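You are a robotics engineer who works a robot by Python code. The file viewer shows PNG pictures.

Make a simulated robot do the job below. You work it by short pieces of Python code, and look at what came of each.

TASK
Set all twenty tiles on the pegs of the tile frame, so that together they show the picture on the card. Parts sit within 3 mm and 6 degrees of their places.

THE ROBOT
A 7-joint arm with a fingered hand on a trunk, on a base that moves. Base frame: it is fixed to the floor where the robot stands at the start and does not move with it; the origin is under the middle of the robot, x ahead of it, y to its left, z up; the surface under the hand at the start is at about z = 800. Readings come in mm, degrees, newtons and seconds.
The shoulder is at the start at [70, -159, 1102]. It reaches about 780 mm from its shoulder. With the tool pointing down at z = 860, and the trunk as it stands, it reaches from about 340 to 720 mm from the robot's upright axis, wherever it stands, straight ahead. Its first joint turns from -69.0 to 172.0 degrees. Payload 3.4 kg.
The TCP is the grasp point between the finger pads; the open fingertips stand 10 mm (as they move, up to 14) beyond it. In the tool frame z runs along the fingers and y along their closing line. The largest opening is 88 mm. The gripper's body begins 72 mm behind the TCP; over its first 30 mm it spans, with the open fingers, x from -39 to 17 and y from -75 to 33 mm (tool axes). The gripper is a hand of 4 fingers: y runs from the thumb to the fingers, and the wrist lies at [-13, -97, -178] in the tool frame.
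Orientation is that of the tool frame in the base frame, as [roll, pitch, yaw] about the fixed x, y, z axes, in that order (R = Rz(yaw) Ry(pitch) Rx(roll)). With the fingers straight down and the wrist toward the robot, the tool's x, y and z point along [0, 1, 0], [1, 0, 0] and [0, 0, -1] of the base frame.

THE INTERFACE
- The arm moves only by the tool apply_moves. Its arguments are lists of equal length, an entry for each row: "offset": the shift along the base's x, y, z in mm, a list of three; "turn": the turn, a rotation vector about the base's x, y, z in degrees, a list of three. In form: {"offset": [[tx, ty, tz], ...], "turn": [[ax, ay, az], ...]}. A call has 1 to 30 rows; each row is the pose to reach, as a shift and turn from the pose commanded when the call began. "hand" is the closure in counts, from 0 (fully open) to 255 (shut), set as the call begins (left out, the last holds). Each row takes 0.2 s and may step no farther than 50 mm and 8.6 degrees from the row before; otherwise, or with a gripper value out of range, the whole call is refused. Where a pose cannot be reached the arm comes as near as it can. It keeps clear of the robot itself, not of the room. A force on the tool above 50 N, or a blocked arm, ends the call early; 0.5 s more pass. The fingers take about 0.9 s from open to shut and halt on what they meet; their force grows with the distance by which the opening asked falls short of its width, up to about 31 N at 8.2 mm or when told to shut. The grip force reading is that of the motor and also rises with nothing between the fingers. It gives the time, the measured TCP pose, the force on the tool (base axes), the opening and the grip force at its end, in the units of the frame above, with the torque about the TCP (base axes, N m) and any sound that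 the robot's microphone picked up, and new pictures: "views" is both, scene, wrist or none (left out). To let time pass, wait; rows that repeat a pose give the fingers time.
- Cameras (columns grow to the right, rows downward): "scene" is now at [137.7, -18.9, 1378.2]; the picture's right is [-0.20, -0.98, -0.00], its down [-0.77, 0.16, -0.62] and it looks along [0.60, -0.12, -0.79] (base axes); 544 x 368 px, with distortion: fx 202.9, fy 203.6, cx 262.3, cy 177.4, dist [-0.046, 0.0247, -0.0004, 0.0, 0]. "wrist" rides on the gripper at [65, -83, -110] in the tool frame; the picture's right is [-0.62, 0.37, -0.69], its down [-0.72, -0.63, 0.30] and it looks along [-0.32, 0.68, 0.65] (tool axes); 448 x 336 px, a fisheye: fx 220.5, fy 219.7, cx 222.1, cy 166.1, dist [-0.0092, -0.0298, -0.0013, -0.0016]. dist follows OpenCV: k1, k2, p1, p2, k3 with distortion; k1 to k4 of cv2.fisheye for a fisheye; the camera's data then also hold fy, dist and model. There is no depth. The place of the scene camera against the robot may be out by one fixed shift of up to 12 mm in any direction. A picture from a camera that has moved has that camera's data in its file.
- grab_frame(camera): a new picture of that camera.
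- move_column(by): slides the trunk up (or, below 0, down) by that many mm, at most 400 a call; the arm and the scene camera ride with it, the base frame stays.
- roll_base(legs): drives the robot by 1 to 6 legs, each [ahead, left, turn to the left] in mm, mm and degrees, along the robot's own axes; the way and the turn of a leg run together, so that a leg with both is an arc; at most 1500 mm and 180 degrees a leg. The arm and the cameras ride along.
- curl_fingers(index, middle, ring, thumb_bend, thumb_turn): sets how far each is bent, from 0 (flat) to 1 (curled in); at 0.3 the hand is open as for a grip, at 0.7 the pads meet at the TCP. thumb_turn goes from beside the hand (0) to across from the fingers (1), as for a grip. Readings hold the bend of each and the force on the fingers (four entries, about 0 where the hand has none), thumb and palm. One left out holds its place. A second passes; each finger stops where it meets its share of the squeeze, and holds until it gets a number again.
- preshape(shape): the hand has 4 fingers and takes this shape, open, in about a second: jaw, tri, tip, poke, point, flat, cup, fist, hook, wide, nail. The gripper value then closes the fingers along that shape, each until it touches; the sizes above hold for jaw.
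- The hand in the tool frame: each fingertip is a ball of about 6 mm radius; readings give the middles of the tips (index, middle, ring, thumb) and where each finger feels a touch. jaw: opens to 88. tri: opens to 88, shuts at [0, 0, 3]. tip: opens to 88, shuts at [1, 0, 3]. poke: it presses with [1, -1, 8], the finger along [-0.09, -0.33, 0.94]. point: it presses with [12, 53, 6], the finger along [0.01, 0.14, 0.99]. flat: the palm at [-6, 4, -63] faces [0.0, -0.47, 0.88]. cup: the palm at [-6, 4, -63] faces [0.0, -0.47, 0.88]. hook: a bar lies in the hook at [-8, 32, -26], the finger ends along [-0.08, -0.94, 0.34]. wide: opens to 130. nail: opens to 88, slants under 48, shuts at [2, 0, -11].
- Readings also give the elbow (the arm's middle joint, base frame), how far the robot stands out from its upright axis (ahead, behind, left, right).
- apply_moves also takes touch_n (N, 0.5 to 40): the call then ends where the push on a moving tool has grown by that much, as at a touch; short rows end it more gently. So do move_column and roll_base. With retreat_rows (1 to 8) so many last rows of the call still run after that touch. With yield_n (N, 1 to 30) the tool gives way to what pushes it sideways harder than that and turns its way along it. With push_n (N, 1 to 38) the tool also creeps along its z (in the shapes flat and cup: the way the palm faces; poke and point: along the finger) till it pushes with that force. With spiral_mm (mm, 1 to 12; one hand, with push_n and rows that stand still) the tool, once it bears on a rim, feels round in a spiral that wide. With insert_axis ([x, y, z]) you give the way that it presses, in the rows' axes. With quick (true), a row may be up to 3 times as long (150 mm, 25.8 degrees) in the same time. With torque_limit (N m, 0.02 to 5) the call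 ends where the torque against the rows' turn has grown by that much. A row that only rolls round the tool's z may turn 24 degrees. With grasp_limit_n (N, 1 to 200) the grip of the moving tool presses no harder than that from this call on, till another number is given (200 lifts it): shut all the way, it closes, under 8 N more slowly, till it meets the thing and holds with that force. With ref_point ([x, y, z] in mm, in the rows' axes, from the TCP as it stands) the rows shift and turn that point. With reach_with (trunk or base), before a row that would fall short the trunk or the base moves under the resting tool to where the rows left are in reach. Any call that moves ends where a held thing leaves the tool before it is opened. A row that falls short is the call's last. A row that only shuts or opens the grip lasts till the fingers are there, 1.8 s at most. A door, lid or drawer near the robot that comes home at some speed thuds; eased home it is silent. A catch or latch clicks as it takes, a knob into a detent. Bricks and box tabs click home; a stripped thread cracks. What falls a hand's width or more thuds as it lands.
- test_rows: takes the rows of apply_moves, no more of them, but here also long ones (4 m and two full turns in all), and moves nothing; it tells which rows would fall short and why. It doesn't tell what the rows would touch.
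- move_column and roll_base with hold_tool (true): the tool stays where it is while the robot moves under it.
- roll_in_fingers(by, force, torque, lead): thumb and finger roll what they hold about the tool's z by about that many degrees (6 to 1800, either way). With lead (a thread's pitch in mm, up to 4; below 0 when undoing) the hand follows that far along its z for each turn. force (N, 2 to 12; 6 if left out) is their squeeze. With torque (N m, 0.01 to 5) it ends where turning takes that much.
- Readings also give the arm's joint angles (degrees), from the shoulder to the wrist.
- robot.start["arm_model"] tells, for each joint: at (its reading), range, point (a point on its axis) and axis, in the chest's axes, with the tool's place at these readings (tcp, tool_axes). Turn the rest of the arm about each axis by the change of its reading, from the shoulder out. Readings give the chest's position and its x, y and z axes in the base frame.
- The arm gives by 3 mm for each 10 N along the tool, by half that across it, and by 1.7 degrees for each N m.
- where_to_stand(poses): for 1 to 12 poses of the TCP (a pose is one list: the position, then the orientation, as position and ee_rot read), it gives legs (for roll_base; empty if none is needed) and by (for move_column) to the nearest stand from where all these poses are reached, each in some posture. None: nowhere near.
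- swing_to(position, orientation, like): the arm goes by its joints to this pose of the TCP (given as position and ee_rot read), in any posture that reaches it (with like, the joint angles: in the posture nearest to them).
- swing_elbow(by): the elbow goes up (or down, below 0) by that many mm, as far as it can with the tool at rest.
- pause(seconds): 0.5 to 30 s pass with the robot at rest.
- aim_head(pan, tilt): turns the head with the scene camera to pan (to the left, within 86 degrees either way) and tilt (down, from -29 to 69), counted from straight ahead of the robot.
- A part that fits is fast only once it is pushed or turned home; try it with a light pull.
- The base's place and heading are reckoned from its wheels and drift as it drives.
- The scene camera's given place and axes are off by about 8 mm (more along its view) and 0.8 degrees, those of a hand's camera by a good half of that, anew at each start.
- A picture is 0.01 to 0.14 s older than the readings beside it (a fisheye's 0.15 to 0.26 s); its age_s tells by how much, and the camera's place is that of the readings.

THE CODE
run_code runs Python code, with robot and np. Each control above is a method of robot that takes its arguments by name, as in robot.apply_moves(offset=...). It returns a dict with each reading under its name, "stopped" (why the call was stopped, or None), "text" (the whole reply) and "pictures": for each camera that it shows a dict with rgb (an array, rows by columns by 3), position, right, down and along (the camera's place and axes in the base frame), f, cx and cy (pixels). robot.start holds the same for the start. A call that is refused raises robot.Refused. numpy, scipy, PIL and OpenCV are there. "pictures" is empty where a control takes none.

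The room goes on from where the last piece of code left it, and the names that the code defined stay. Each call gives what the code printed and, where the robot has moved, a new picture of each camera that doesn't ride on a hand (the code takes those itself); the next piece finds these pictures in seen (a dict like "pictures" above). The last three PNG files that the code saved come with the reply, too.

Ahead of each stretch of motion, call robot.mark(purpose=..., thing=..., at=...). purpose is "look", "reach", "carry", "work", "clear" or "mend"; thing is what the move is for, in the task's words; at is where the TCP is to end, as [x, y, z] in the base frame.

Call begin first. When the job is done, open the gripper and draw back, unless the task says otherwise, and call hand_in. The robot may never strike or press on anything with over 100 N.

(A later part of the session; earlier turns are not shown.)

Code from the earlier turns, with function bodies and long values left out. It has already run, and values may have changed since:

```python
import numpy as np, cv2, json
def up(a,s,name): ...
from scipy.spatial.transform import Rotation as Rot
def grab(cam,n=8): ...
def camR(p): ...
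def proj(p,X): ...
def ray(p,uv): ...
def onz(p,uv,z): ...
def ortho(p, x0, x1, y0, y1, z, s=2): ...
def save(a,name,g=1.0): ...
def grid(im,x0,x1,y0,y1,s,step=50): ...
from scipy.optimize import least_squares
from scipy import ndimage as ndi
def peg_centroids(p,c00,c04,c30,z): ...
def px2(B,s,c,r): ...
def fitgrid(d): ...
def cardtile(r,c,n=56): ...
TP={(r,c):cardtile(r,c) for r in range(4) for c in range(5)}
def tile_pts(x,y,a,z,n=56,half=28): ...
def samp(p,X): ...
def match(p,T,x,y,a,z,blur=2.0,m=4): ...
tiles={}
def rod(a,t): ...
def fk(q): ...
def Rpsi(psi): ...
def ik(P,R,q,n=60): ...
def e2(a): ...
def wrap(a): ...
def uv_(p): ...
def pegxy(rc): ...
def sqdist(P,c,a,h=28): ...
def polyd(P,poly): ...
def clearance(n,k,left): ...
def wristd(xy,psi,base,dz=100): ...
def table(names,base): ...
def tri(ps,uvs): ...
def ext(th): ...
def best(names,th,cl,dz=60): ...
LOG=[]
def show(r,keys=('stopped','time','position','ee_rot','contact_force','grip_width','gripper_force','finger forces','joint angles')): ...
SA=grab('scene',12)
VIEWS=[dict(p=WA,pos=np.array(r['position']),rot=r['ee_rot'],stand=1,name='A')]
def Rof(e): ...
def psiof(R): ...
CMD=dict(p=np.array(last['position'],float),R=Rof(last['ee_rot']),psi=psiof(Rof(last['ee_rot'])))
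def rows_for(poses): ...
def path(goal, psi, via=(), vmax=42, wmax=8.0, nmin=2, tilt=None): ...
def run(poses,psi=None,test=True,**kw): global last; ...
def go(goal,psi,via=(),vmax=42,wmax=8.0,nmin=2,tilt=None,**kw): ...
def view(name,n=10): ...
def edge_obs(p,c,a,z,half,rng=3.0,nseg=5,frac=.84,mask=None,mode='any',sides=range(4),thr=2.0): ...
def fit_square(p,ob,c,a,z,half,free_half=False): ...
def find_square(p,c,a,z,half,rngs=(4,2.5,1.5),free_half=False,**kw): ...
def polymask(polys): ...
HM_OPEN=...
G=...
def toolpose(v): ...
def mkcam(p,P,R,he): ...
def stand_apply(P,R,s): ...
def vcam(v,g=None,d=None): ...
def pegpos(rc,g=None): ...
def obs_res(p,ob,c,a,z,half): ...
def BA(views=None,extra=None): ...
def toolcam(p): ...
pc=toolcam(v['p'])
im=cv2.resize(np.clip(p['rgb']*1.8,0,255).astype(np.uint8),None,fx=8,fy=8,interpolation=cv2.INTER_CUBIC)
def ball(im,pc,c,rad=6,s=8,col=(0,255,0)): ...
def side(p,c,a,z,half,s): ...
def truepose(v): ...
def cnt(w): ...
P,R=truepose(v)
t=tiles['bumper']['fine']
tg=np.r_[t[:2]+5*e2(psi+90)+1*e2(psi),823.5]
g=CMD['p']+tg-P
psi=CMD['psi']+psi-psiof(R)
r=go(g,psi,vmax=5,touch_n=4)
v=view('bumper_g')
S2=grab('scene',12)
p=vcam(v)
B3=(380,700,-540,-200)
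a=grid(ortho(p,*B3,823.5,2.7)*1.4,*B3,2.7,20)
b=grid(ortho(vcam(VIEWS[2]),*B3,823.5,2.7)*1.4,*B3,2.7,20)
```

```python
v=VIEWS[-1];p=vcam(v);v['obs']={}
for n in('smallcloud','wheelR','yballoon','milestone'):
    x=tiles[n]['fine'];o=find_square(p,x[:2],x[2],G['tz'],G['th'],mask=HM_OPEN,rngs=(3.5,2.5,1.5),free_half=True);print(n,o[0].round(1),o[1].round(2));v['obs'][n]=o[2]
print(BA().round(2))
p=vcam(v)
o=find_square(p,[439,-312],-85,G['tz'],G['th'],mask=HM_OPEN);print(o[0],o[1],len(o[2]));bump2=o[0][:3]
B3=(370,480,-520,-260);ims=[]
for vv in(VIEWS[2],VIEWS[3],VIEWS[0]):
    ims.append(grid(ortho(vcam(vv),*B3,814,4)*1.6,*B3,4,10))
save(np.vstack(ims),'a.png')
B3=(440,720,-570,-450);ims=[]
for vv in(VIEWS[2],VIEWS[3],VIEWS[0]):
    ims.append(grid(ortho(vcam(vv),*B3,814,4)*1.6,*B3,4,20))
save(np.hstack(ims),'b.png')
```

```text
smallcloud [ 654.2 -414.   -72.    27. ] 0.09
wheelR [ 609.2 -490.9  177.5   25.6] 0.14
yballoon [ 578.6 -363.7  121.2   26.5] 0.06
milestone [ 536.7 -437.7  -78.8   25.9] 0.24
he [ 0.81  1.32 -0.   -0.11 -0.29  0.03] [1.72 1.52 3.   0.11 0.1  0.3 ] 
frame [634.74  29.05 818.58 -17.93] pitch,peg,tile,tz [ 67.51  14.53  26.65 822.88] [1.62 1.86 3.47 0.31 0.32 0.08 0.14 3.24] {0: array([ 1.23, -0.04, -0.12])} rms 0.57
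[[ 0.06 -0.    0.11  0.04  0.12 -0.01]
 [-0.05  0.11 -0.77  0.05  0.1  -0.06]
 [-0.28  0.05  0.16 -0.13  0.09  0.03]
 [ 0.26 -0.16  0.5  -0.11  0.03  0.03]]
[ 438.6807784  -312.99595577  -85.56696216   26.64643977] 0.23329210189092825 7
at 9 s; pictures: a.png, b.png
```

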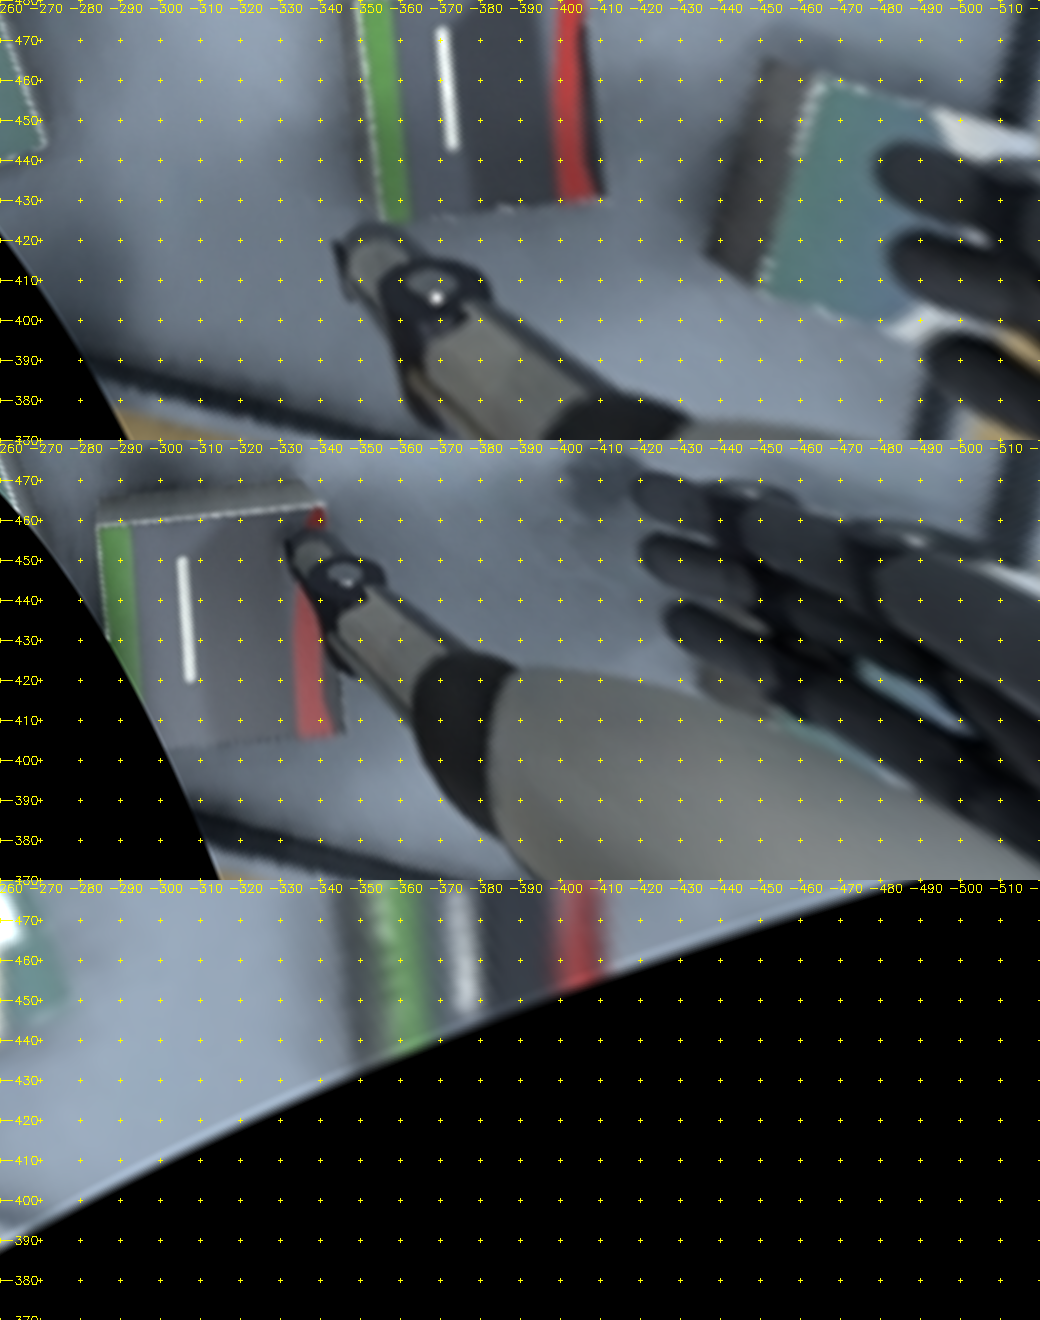

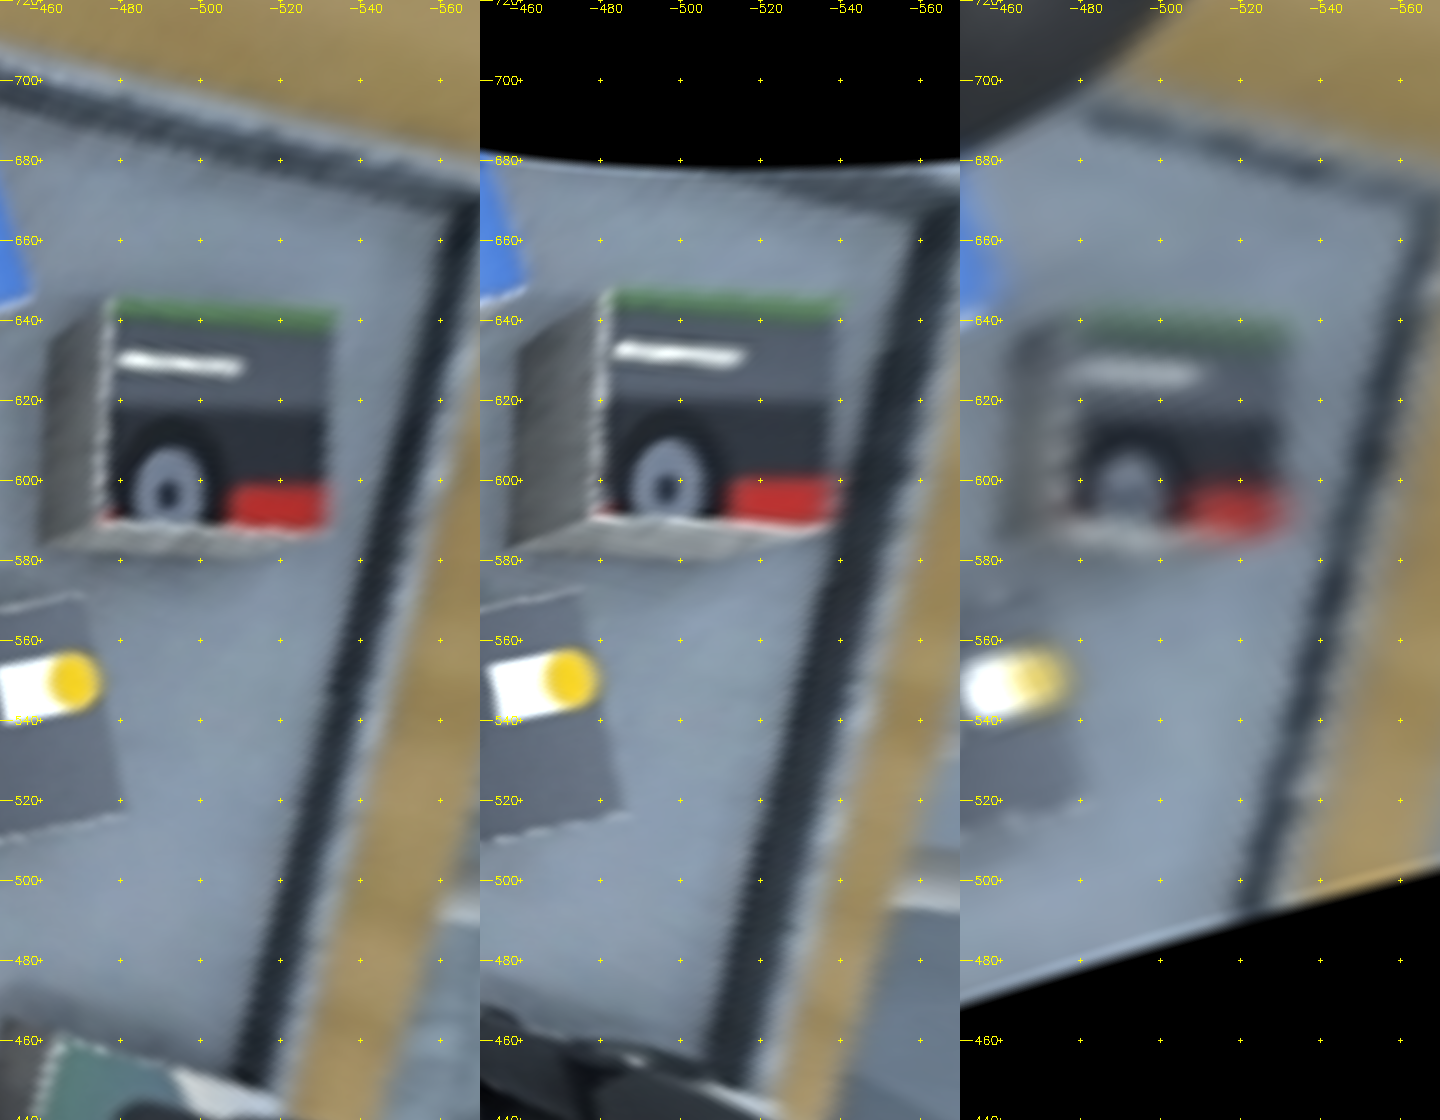

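```python
for vv in VIEWS:
    if 'bumper' in vv.get('obs',{}): vv['obs']['bumper_old']=vv['obs'].pop('bumper')
OLD={'bumper_old':dict(fine=tiles['bumper']['fine'].copy())};tiles.update(OLD)
tiles['bumper']['fine']=bump2.copy()
OFF=np.array([0.,0,0])
def near(psi,ref): return ref+wrap(psi-ref)
def grasp_pose(n,psi,dx=5,dz=-1.5):
    t=tiles[n]['fine'];psi=psi+((t[2]-psi+45)%90-45)
    return np.r_[t[:2]+dx*e2(psi+90)+.5*e2(psi),G['tz']+dz],psi
def look_tile(n,others=True):
    v=view(n+'_h');v['tp']=toolpose(v);v['obs']={};p=vcam(v);x=tiles[n]['fine']
    o=find_square(p,x[:2],x[2],G['tz'],G['th'],mask=HM_OPEN,rngs=(4,2.5,1.5),nseg=6)
    print(n,'was',x.round(1),'now',o[0].round(1),'rms',o[1].round(2),'n',np.bincount([k[0] for k in o[2]],minlength=4))
    v['fit']=o[0][:3]
    im=cv2.resize(np.clip(p['rgb']*1.5,0,255).astype(np.uint8),None,fx=3,fy=3,interpolation=cv2.INTER_CUBIC)
    for s,uv,_,_ in o[2]: cv2.circle(im,tuple(np.int32(uv*3+1)),2,(255,0,255),-1)
    save(im,'w.png');v['o']=o;return v
tg,psi=grasp_pose('bumper',5)
robot.mark(purpose='mend',thing='tile with the car bumper',at=tg.tolist())
r=go(tg+[0,0,32],psi,via=[CMD['p']+[0,0,40],tg+[0,0,45]]);show(r)
v=look_tile('bumper');print(v['tp'][0]-CMD['p'],psiof(v['tp'][1])-CMD['psi'])
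```

```text
{'stopped': None, 'time': 12.6, 'position': [437.2, -307.6, 854.1], 'ee_rot': [179.8, 0.1, 94.6], 'contact_force': [0.5, -1.0, 0.3], 'grip_width': 66.7, 'gripper_force': 0.1, 'finger forces': [0.0, 0.0, 0.0, 0.1, 0.0, 0.0], 'joint angles': [123.8, 131.0, 62.4, 113.8, -98.1, -62.5, -20.2]}
bumper was [ 438.7 -313.   -85.6] now [ 436.2 -314.9  -83.9   26.6] rms 0.4 n [2 6 6 2]
[-2.06082754  1.10341745  0.75665797] 0.14883391192018358
at 13 s; pictures: scene, w.png
```

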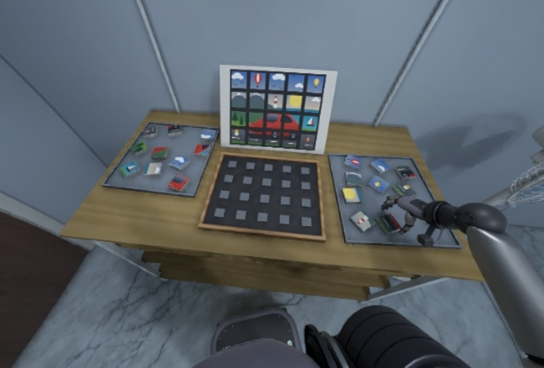

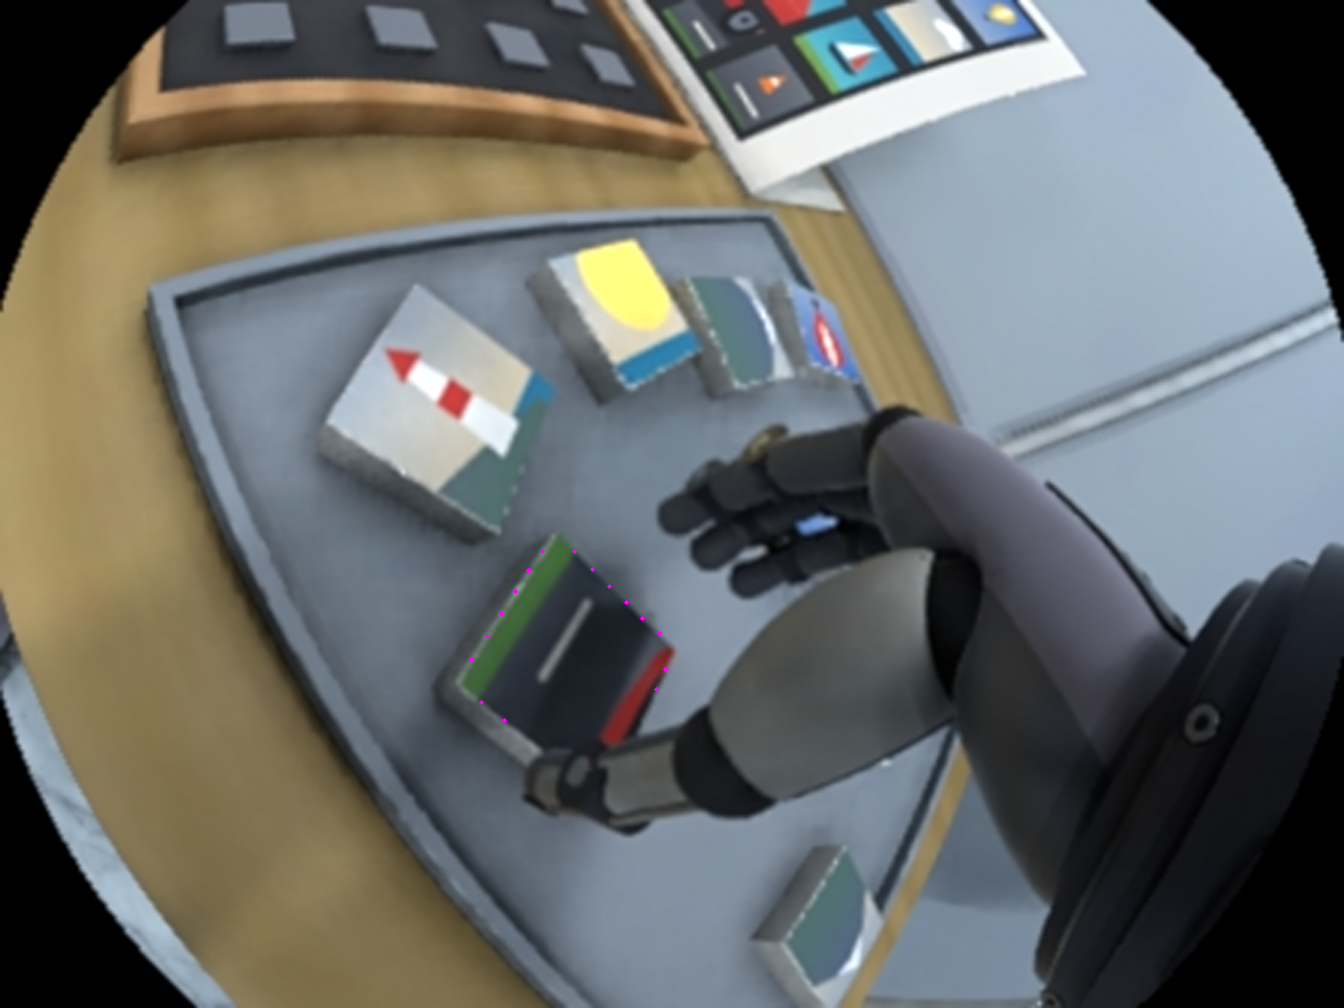

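```python
HM66=polymask([[(652,505),(700,455),(760,420),(900,400),(1344,540),(1344,1008),(1020,1008),(1020,880),(945,725),(770,818),(700,815),(635,840),(525,822),(516,780),(540,750),(595,735),(665,728),(695,700),(715,650),(750,610),(722,598),(690,570),(680,540),(658,532)]])
HM_OPEN=HM66
p=vcam(v);im=cv2.resize(np.clip(p['rgb']*1.5,0,255).astype(np.uint8),None,fx=3,fy=3,interpolation=cv2.INTER_CUBIC)
for n in('lighthouse','sun','bumper'):
    x=tiles[n]['fine'] if n!='bumper' else v['fit'];o=find_square(p,x[:2],x[2],G['tz'],G['th'],mask=HM66,rngs=(3.5,2,1.5),free_half=True,nseg=6);print(n,x.round(1),o[0].round(1),o[1].round(2));v['obs'][n]=o[2]
for rc in[(3,4),(2,4),(1,4),(0,4)]:
    o=find_square(p,pegpos(rc),G['frame'][3],G['frame'][2],G['ph'],rngs=(4,2.5),nseg=2,frac=.6,mode='bright');print(rc,pegpos(rc).round(1),o and (o[0].round(1),o[1].round(2)))
    if o and o[1]<.3: v['obs'][rc]=o[2]
print(BA().round(2))
for k,ob in v['obs'].items():
    for s,uv,_,_ in ob: cv2.circle(im,tuple(np.int32(uv*3+1)),2,(255,0,255),-1)
save(im,'w0.png')
def descend(n,v,dx=5,dz=-1.5):
    P,R=truepose(v);tg,psi=grasp_pose(n,CMD['psi'],dx,dz);g=CMD['p']+tg-P;ps=CMD['psi']+wrap(psi-psiof(R))
    print('corr',(tg-P).round(1),round(ps-CMD['psi'],1))
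    r=go(g,ps,via=[np.r_[g[:2],CMD['p'][2]-6]],vmax=5,touch_n=4);show(r);return r
print(tiles['bumper']['fine'])
robot.mark(purpose='reach',thing='tile with the car bumper',at=grasp_pose('bumper',5)[0].tolist())
r=descend('bumper',v)
vg=view('bumper_g2');vg['tp']=toolpose(vg);print(vg['tp'][0])
up(np.clip(vg['p']['rgb']*1.5,0,255).astype(np.uint8),3,'w.png')
```

```text
lighthouse [ 464.4 -238.9  111.4] [ 460.3 -240.2  110.6   26.6] 0.17
sun [ 555.3 -249.2   79.9] [ 552.2 -249.8   80.7   26.7] 0.21
bumper [ 436.2 -314.9  -83.9] [ 436.5 -314.5  -84.    26.2] 0.15
(3, 4) [496.8 -68.2] None
(2, 4) [561.1 -89. ] (array([554.9, -91.2, -16.9,  14.5]), np.float64(0.08))
(1, 4) [ 625.3 -109.8] (array([ 619.8, -110.6,  -16.7,   14.5]), np.float64(0.13))
(0, 4) [ 689.5 -130.6] (array([ 685.1, -130.5,  -13.8,   14.5]), np.float64(0.11))
he [-0.96  0.54 -0.05  0.12 -0.18  0.39] [0.92 0.97 3.   0.1  0.1  0.19] 
frame [630.01  25.02 818.44 -17.82] pitch,peg,tile,tz [ 67.35  14.5   25.9  827.25] [1.29 1.22 3.13 0.19 0.17 0.06 0.12 3.13] {0: array([-1.22, -3.29,  0.4 ])} rms 2.22
[[-0.06 -0.17 -1.42  0.32  0.05  0.03]
 [-1.21 -1.28 -1.7  -0.18  0.21  0.36]
 [-0.16  0.18 -0.22 -0.25  0.05 -0.2 ]
 [ 0.19 -0.16  1.75 -0.22 -0.03 -0.06]
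 [ 1.24  1.43  1.59 -0.12  0.23 -0.21]]
[ 433.91513718 -313.98774993  -84.47665028]
corr [ -4.   -3.5 -30. ] 1.2
{'stopped': None, 'time': 14.6, 'position': [432.9, -310.7, 824.6], 'ee_rot': [179.9, 0.0, 95.6], 'contact_force': [1.0, 0.2, -0.3], 'grip_width': 66.7, 'gripper_force': 0.1, 'finger forces': [0.1, 0.1, 0.0, 0.0, 0.1, 0.0], 'joint angles': [123.7, 131.7, 57.9, 111.0, -97.7, -58.3, -24.5]}
[ 433.48614274 -310.63960904  824.68849031]
at 15 s; pictures: scene, w0.png, w.png
```

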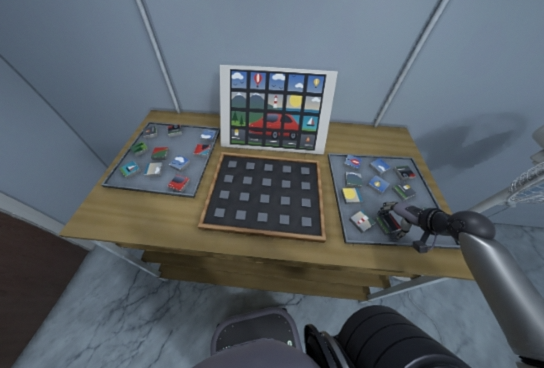

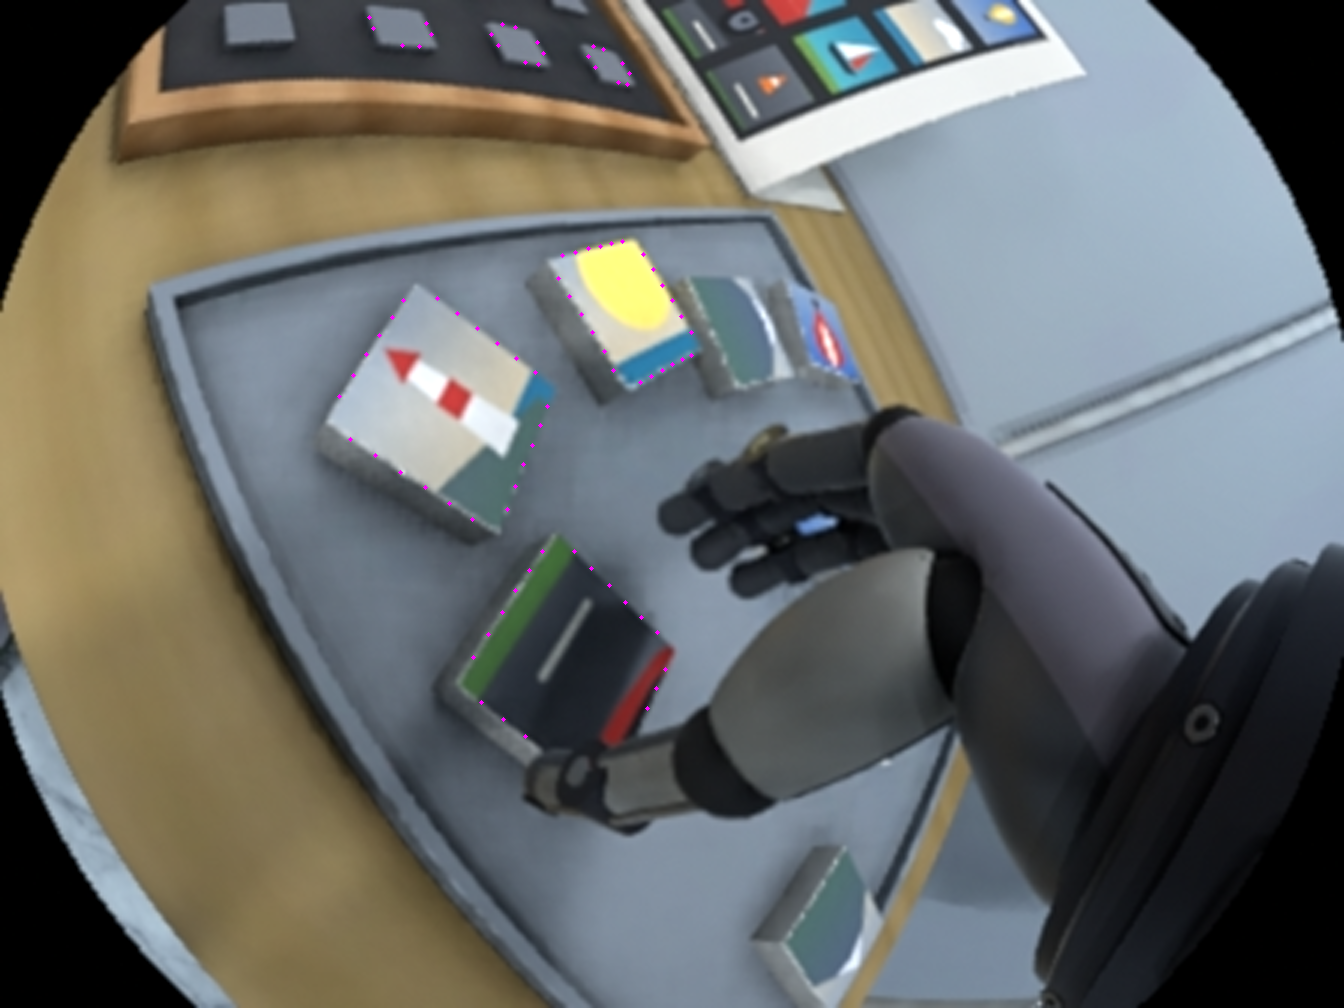

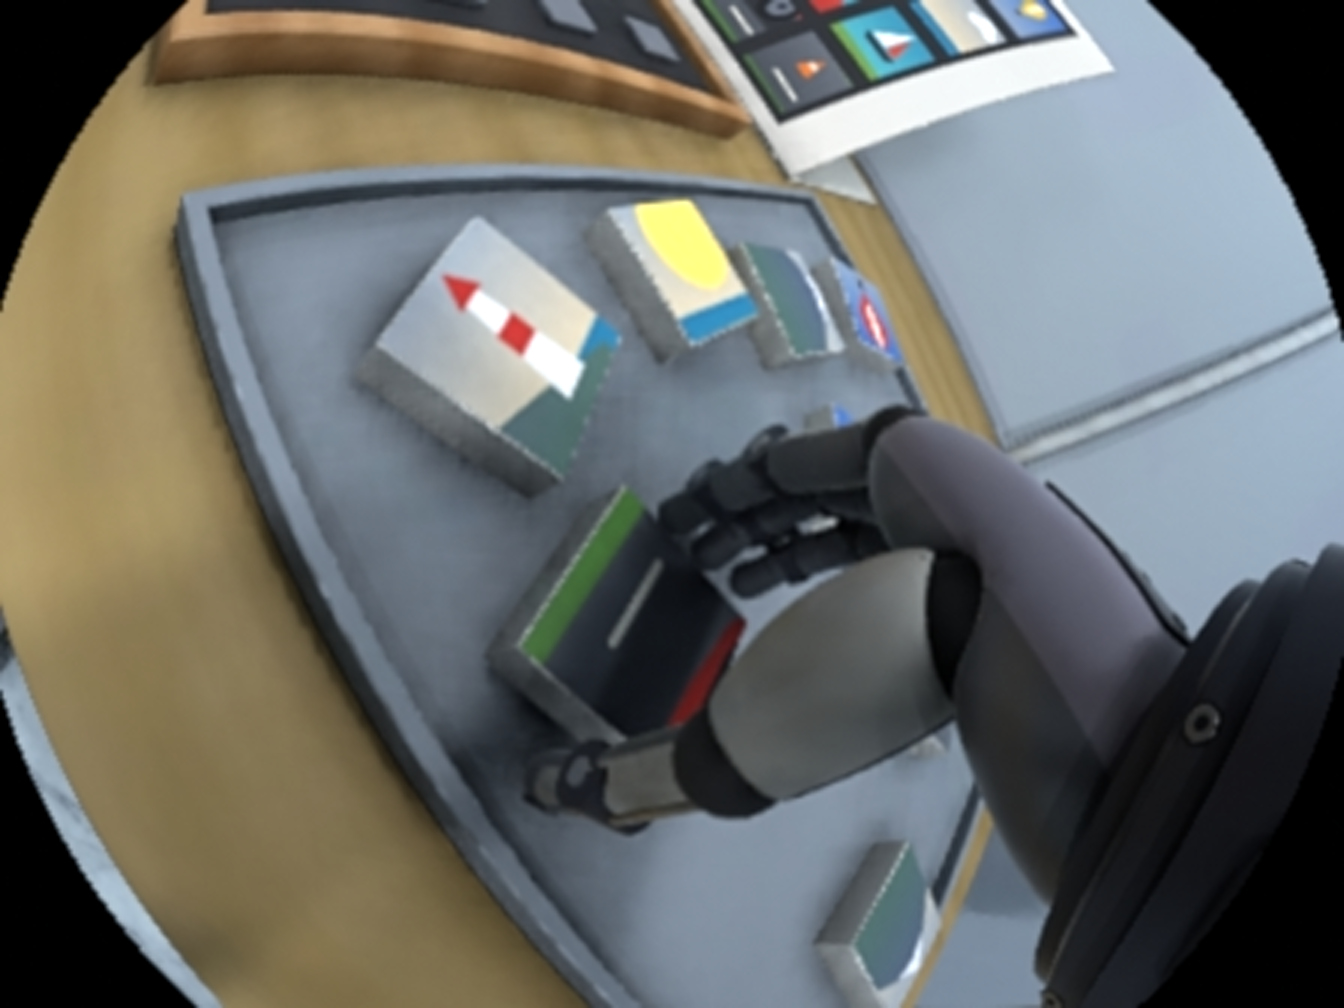

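```python
_BA=BA
def BA(views=None,extra=None):
    for v in VIEWS: v.pop('_n',None)
    return _BA(views,extra)
print(BA().round(2))
vg['obs']={};p=vcam(vg)
for n in('lighthouse','sun','bumper'):
    x=tiles[n]['fine'];o=find_square(p,x[:2],x[2],G['tz'],G['th'],mask=HM66,rngs=(3.5,2,1.5),free_half=True,nseg=6);print(n,x.round(1),o[0].round(1),o[1].round(2));vg['obs'][n]=o[2]
print(BA().round(2))
P,R=truepose(vg);x=tiles['bumper']['fine'];print(P,psiof(R),'tile in tool',R.T@(np.r_[x[:2],G['tz']]-P),x[2])
```

```text
he [ 0.41  3.72 -0.    0.06 -0.32  0.3 ] [0.9  0.89 3.   0.09 0.09 0.19] 
frame [635.62  27.57 816.11 -18.07] pitch,peg,tile,tz [ 67.89  14.63  26.67 821.92] [1.25 1.22 3.13 0.18 0.17 0.06 0.1  3.12] {0: array([-0.74, -0.82,  0.01])} rms 0.58
[[-0.04 -0.04  0.38  0.11  0.04  0.  ]
 [-0.32  0.14 -0.83  0.03  0.08  0.05]
 [-0.3  -0.07 -0.09 -0.16  0.1   0.05]
 [ 0.18 -0.15  0.13 -0.18  0.03  0.05]
 [ 0.48  0.12  0.41 -0.06  0.23 -0.22]]
lighthouse [ 463.6 -241.   110.3] [ 462.4 -241.8  110.2   26.3] 0.24
sun [ 555.1 -251.5   80.2] [ 553.3 -252.5   80.5   26.6] 0.19
bumper [ 439.2 -315.9  -84.4] [ 438.9 -316.2  -84.8   26.6] 0.28
he [ 0.61  3.96  0.02  0.13 -0.32  0.25] [0.8  0.81 3.   0.09 0.09 0.17] 
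frame [635.81  27.86 815.21 -18.03] pitch,peg,tile,tz [ 67.99  14.65  26.69 821.27] [1.2  1.15 3.1  0.17 0.15 0.05 0.1  3.09] {0: array([-0.74, -1.04, -0.  ])} rms 0.59
[[-0.04 -0.05  0.28  0.12 -0.01 -0.  ]
 [-0.19  0.29 -0.98  0.04  0.05  0.04]
 [-0.3  -0.11 -0.3  -0.16  0.1   0.05]
 [ 0.17 -0.12 -0.16 -0.2   0.04  0.05]
 [ 0.44 -0.3   0.24 -0.11  0.22 -0.24]
 [-0.08  0.29  0.93  0.03  0.12  0.04]]
[ 433.40346859 -310.34782639  825.61367069] 5.606248812537345 tile in tool [-6.45436867  5.61134848  4.33552313] -84.5099088855877
at 15 s; pictures: none, as the robot has not moved
```

```python
P,R=truepose(vg);tg,psi=grasp_pose('bumper',CMD['psi'],6,-1.0);g=CMD['p']+tg-P
r=go(g,CMD['psi'],vmax=4,touch_n=4);show(r)
def hold(n=1): return [(CMD['p'].copy(),CMD['R'].copy())]*n
r=run(hold(1),hand=255,grasp_limit_n=15,test=False);print(r['text'])
vc=view('bumper_c');vc['tp']=toolpose(vc);print(vc['tp'][0],tg)
up(np.clip(vc['p']['rgb'][120:300,130:340]*1.8,0,255).astype(np.uint8),6,'w.png')
```

```text
{'stopped': None, 'time': 15.7, 'position': [440.1, -310.5, 819.4], 'ee_rot': [179.9, 0.0, 95.6], 'contact_force': [-0.6, 0.5, -0.6], 'grip_width': 66.7, 'gripper_force': 0.1, 'finger forces': [0.0, 0.1, 0.0, 0.0, 0.0, 0.1], 'joint angles': [124.3, 130.6, 56.2, 110.0, -98.0, -57.0, -24.2]}
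time: 17.2
position: [440.0, -310.4, 819.4]
ee_rot: [179.9, 0.0, 95.5]
contact_force: [0.3, -0.3, -0.7]
mean force: [0.0, 0.01, 0.02]
wrist_torque: [-0.02, 0.0, 0.02]
grip_width: 48.7
gripper_force: 14.9
shape: jaw
bend: [0.49, 0.49, 0.5, 0.47, 0.99]
finger forces: [8.2, 4.1, 2.3, 0.0, 14.5, 0.0]
fingertips: [[5.5, 28.8, 4.2], [-9.2, 28.7, 3.3], [-23.6, 29.2, 0.3], [0.4, -32.4, 2.9]]
touch: [[4.9, 25.9, 5.0], [-8.8, 25.0, 2.5], [-23.1, 25.1, 0.9], [0.4, -28.0, 2.4]]
joint angles: [124.3, 130.6, 56.2, 110.0, -98.0, -57.0, -24.2]
elbow: [67.8, -231.9, 1000.1]
joints allow a turn about the tool's z of: [140.0, -160.0]
trunk travel left (down, up): [-729.0, 111.0]
robot x, y, heading: [126.6, 152.8, -0.1]
stands out: [373.0, 233.0, 238.0, 534.0]
chest position: [125.5, 152.8, 1106.7]
chest axes: [[1.0, -0.0016, 0.0005], [0.0016, 1.0, 0.0019], [-0.0005, -0.0019, 1.0]]
head pan, tilt: [-11.7, 52.0]
[ 440.18778422 -309.93257417  819.3861994 ] [ 439.54338236 -310.19784157  820.27312249]
at 17 s; pictures: scene, w.png
```

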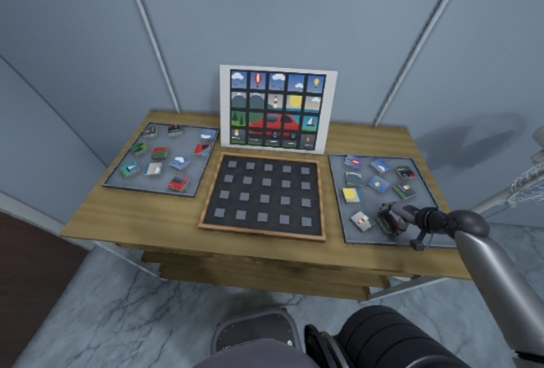

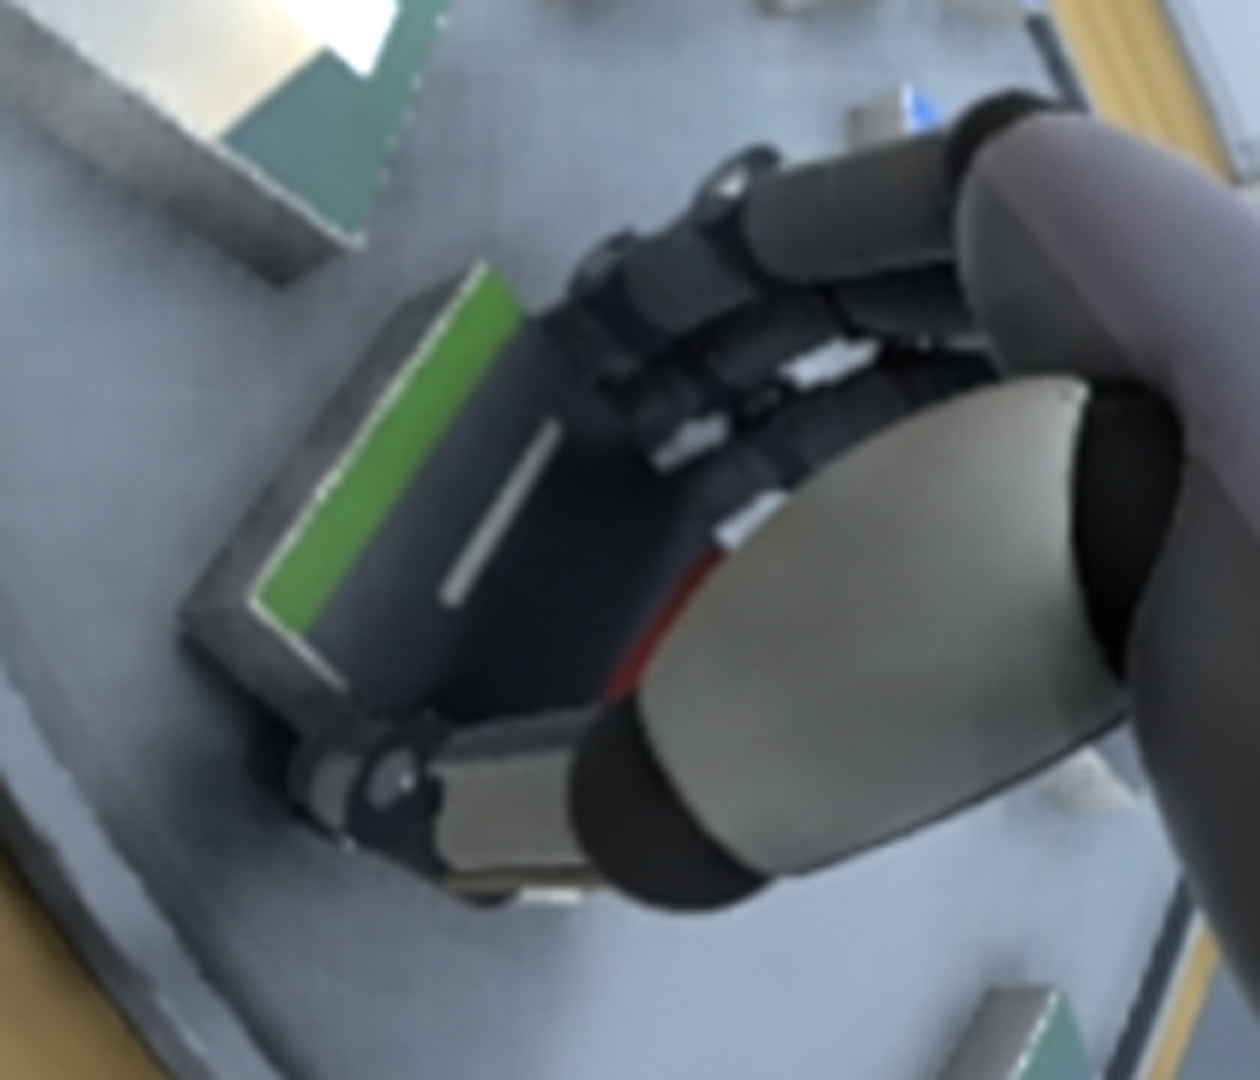

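```python
def carry_path(goal,psi,h=75,mid=None):
    a=CMD['p'];zt=max(a[2],goal[2])+h
    via=[np.r_[a[:2],a[2]+h*.8],np.r_[a[:2],zt]]+([np.r_[mid,zt]] if mid is not None else [])+[np.r_[goal[:2],zt-10]]
    return via
def place_pose(rc,k,dx=6,dy=1.4,z=845):
    psi=G['frame'][3]+90*k;return np.r_[pegpos(rc)+dx*e2(psi+90)+dy*e2(psi),z],psi
g,psi=place_pose((3,1),1)
robot.mark(purpose='carry',thing='tile with the car bumper',at=g.tolist())
via=carry_path(g,psi,mid=[540,-120]);ps=path(g,psi,via,vmax=38);print(len(ps),[p.round(0) for p,_ in ps])
r=run(ps,psi);print(r['text'])
vp=view('bumper_p');vp['tp']=toolpose(vp);print(vp['tp'][0]-CMD['p'])
up(np.clip(vp['p']['rgb']*1.3,0,255).astype(np.uint8),3,'w.png')
```

```text
16 [array([ 441., -311.,  834.]), array([ 444., -304.,  862.]), array([ 455., -278.,  885.]), array([ 468., -246.,  896.]), array([ 480., -212.,  902.]), array([ 491., -178.,  906.]), array([ 501., -143.,  907.]), array([ 511., -108.,  908.]), array([520., -72., 906.]), array([528., -37., 904.]), array([535.,  -2., 900.]), array([542.,  34., 895.]), array([548.,  69., 887.]), array([552., 103., 874.]), array([554., 124., 857.]), array([555., 127., 845.])]
time: 21.3
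position: [555.3, 127.4, 844.8]
ee_rot: [179.9, 0.1, 162.2]
contact_force: [-0.5, -0.3, 0.3]
wrist_torque: [-0.01, -0.03, -0.03]
grip_width: 48.3
gripper_force: 15.0
shape: jaw
bend: [0.5, 0.49, 0.5, 0.47, 1.0]
finger forces: [8.2, 4.1, 1.9, 0.0, 13.9, 0.0]
fingertips: [[5.7, 28.0, 2.7], [-9.2, 28.7, 3.3], [-23.6, 29.2, 0.3], [0.2, -32.8, 3.2]]
touch: [[5.5, 24.6, 2.6], [-8.1, 24.3, 3.2], [-23.3, 25.6, -0.2], [0.3, -28.7, 3.7]]
joint angles: [109.1, 45.5, 51.3, 115.5, -78.2, -25.7, -14.6]
elbow: [401.0, -191.3, 1161.0]
joints allow a turn about the tool's z of: [0.0, -170.0]
trunk travel left (down, up): [-729.0, 111.0]
robot x, y, heading: [126.6, 152.8, -0.1]
stands out: [476.0, 233.0, 238.0, 418.0]
chest position: [126.2, 152.7, 1106.6]
chest axes: [[1.0, -0.0016, -0.0007], [0.0016, 1.0, 0.0012], [0.0007, -0.0012, 1.0]]
head pan, tilt: [-11.7, 52.0]
[ 0.33618497  0.97457894 -0.24977359]
at 21 s; pictures: scene, w.png
```

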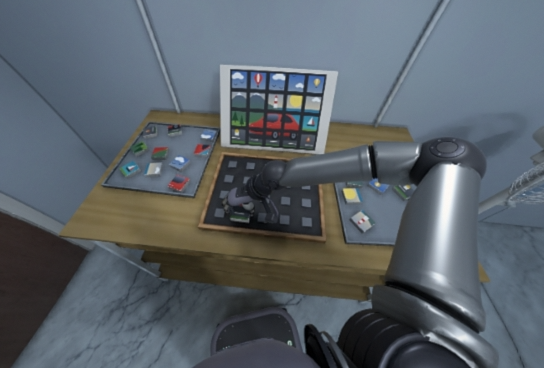

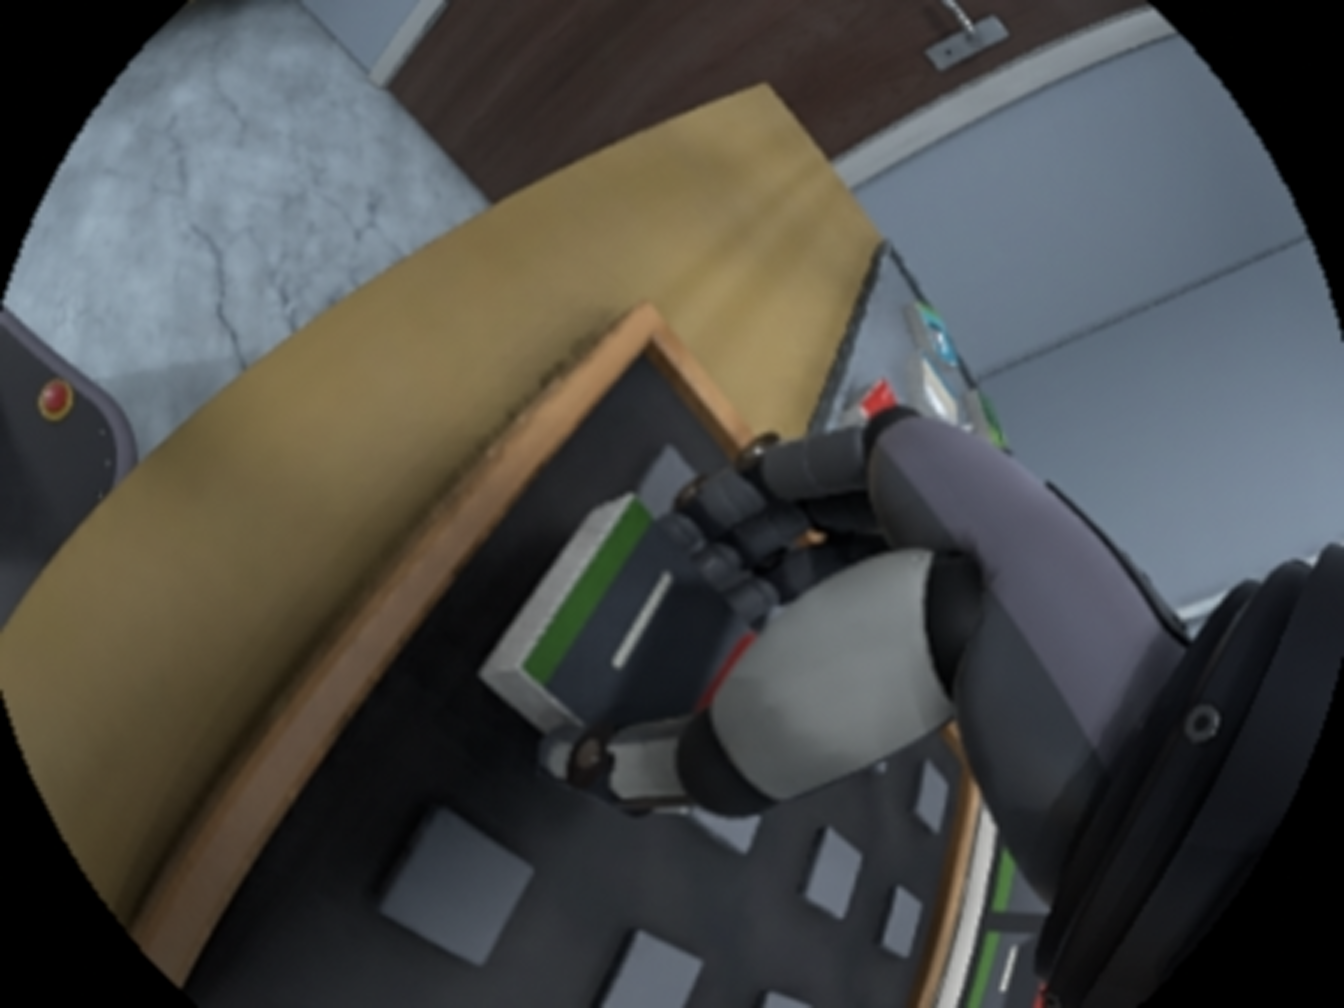

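```python
HM_HOLD=polymask([[(650,520),(672,490),(735,462),(760,428),(900,398),(1344,540),(1344,1008),(1020,1008),(1020,880),(945,728),(770,820),(690,818),(625,822),(570,790),(535,768),(535,735),(590,718),(690,705),(712,680),(750,630),(720,605),(680,570)]])
HM_TILE=HM_HOLD|polymask([[(470,675),(590,500),(640,485),(790,620),(700,720),(560,750)]])
def line_obs(p,A,Bq,nseg,rngpx=3.0,mask=None,pol=None,thr=1.5,inside=None):
    # edge points near the 3D segment A-Bq; pol=+1: brighter towards 'inside'
    out=[];d=np.arange(-rngpx-3,rngpx+3.001,.125);img=p['rgb'].astype(np.float32)
    for j in range(nseg):
        t=(j+np.linspace(0,1,13))/nseg;X=A+(Bq-A)*t[:,None];uv=proj(p,X)
        tg=uv[-1]-uv[0];L=np.linalg.norm(tg)
        if L<2.5: continue
        tg/=L;n=np.array([-tg[1],tg[0]])
        if inside is not None and (proj(p,X[6]+inside)-uv[6])@n>0: n=-n
        Q=(uv[:,None]+n*d[None,:,None]).astype(np.float32)
        if Q.min()<1 or Q[...,0].max()>446 or Q[...,1].max()>334 or np.hypot(Q[...,0]-222,Q[...,1]-166).max()>222: continue
        if mask is not None:
            Qm=Q[:,np.abs(d)<=2]
            if mask[Qm[...,1].round().astype(int),Qm[...,0].round().astype(int)].any(): continue
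        pr=cv2.remap(img,Q[...,0],Q[...,1],cv2.INTER_CUBIC).mean(0)
        g=ndi.gaussian_filter1d(pr,3,axis=0,order=1,mode='nearest')*8
        Gm=np.linalg.norm(g,axis=1) if pol is None else np.maximum(-pol*g.sum(1)/1.732,0)
        i=np.argmax(Gm*(np.abs(d)<=rngpx)*np.exp(-.5*(d/(1.2*rngpx))**2))
        if Gm[i]<thr: continue
        x=d[i]
        for it in range(4):
            k=np.maximum(Gm-.25*Gm[i],0)*np.exp(-.5*((d-x)/1.5)**2);x=(k*d).sum()/k.sum()
        out.append(((j+.5)/nseg,uv[6]+n*x,n,Gm[i]))
    return out
TH=15.3
def box_edges(h=None,th=None):
    h=h or G['th'];th=th or TH
    E=[('top+x',[h,-h+2,0],[h,h-2,0],7),('top-y',[h-2,-h,0],[h-22,-h,0],3),('top+y',[h-1.5,h,0],[h-16,h,0],3),
       ('bot+x',[h,-h+2,th],[h,h-3,th],6),('bot-y',[h-2,-h,th],[h-22,-h,th],3),('vert+y',[h,h,2],[h,h,th-2],1)]
    return [(n,np.array(a,float),np.array(b,float),k) for n,a,b,k in E]
def tileT(x): return Rot.from_euler('xyz',x[3:],degrees=True).as_matrix()
def fit_held(v,x0,sig=(3,.8,.8,1.5,1.5,3),rngs=(4,2.5,1.8),draw=None):
    pc=toolcam(v['p']);x=np.array(x0,float);x0=x.copy()
    for rg in rngs:
        O=[];R=tileT(x)
        for n,a,b,k in box_edges():
            for t,uv,nn,gm in line_obs(pc,x[:3]+R@a,x[:3]+R@b,k,rg,HM_HOLD): O.append((n,a+(b-a)*t,uv,nn,min(1,gm/8)**.5*(1 if n[:3]=='top' else .7)))
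        X=np.array([o[1] for o in O]);UV=np.array([o[2] for o in O]);N=np.array([o[3] for o in O]);w=np.array([o[4] for o in O])
        def px(x): return ((proj(pc,x[:3]+X@tileT(x).T)-UV)*N).sum(1)
        def res(x):
            e=px(x)*w/.35;return np.r_[np.sign(e)*np.sqrt(2*(np.sqrt(1+e*e)-1)),(x-x0)/sig]
        o=least_squares(res,x);x=o.x
    e=px(x);nm=np.array([o_[0] for o_ in O])
    info={n:(int((nm==n).sum()),round(float(e[nm==n].mean()),2)) for n in dict.fromkeys(nm.tolist())}
    if draw is not None:
        R=tileT(x)
        for n,a,b,k in box_edges():
            q=proj(pc,x[:3]+np.linspace(a,b,8)@R.T);cv2.polylines(draw,[np.int32((q*DS+DS/2-.5)*8)],False,(0,255,0),1,cv2.LINE_AA,3)
        for uv in UV: cv2.circle(draw,tuple(np.int32(uv*DS+DS/2)),2,(255,0,255),-1)
    return x,np.sqrt(np.diag(np.linalg.inv(o.jac.T@o.jac))),info,np.sqrt(np.mean(e**2))
DS=4
def canvas(v,g=1.7): return cv2.resize(np.clip(v['p']['rgb']*g,0,255).astype(np.uint8),None,fx=DS,fy=DS,interpolation=cv2.INTER_CUBIC)
for vv in(vc,vp):
    im=canvas(vv);h=fit_held(vv,[-6,-1.6,-1.6,0,0,0],draw=im);print(h[0].round(2),h[1].round(2),h[2],h[3].round(2))
vp['obs']={};p=vcam(vp)
for rc in TP:
    o=find_square(p,pegpos(rc),G['frame'][3],G['frame'][2],G['ph'],rngs=(3.5,2),nseg=3,frac=.75,mask=HM_TILE,mode='bright',thr=1)
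    if o: 
        print(rc,(o[0][:2]-pegpos(rc)).round(1),o[0][2].round(1),o[1].round(2),len(o[2]));vp['obs'][rc]=o[2]
        for s,uv,_,_ in o[2]: cv2.circle(im,tuple(np.int32(uv*DS+DS/2)),2,(255,0,255),-1)
save(im[350:,200:1500],'w.png')
c=pegpos((2,2));save(np.hstack([side(p,pegpos(rc),G['frame'][3],G['frame'][2],G['ph'],2) for rc in[(3,2),(2,2),(1,1)]])*1.5,'a.png')
```

```text
[-5.25 -1.5  -2.16 -0.04 -0.02  2.02] [0.24 0.39 0.61 0.59 0.56 0.35] {'top+x': (7, 0.02), 'top-y': (2, 0.09), 'top+y': (1, 0.22), 'bot+x': (6, -0.03), 'bot-y': (2, -0.46), 'vert+y': (1, 0.09)} 0.2
[-6.34 -1.96 -1.99  1.01  3.07  1.26] [0.28 0.42 0.7  0.82 0.57 0.44] {'top+x': (7, -0.07), 'top-y': (2, 0.15), 'bot+x': (6, 0.1), 'bot-y': (2, -0.76), 'vert+y': (1, -0.43)} 0.3
(0, 0) [6.4 3.2] -16.3 0.11 12
(0, 1) [6.5 2.1] -17.2 0.24 12
(1, 1) [6.3 2. ] -17.2 0.26 12
(2, 2) [5.4 1.4] -17.6 0.17 6
(3, 2) [4.3 1.6] -17.6 0.32 12
at 21 s; pictures: w.png, a.png
```

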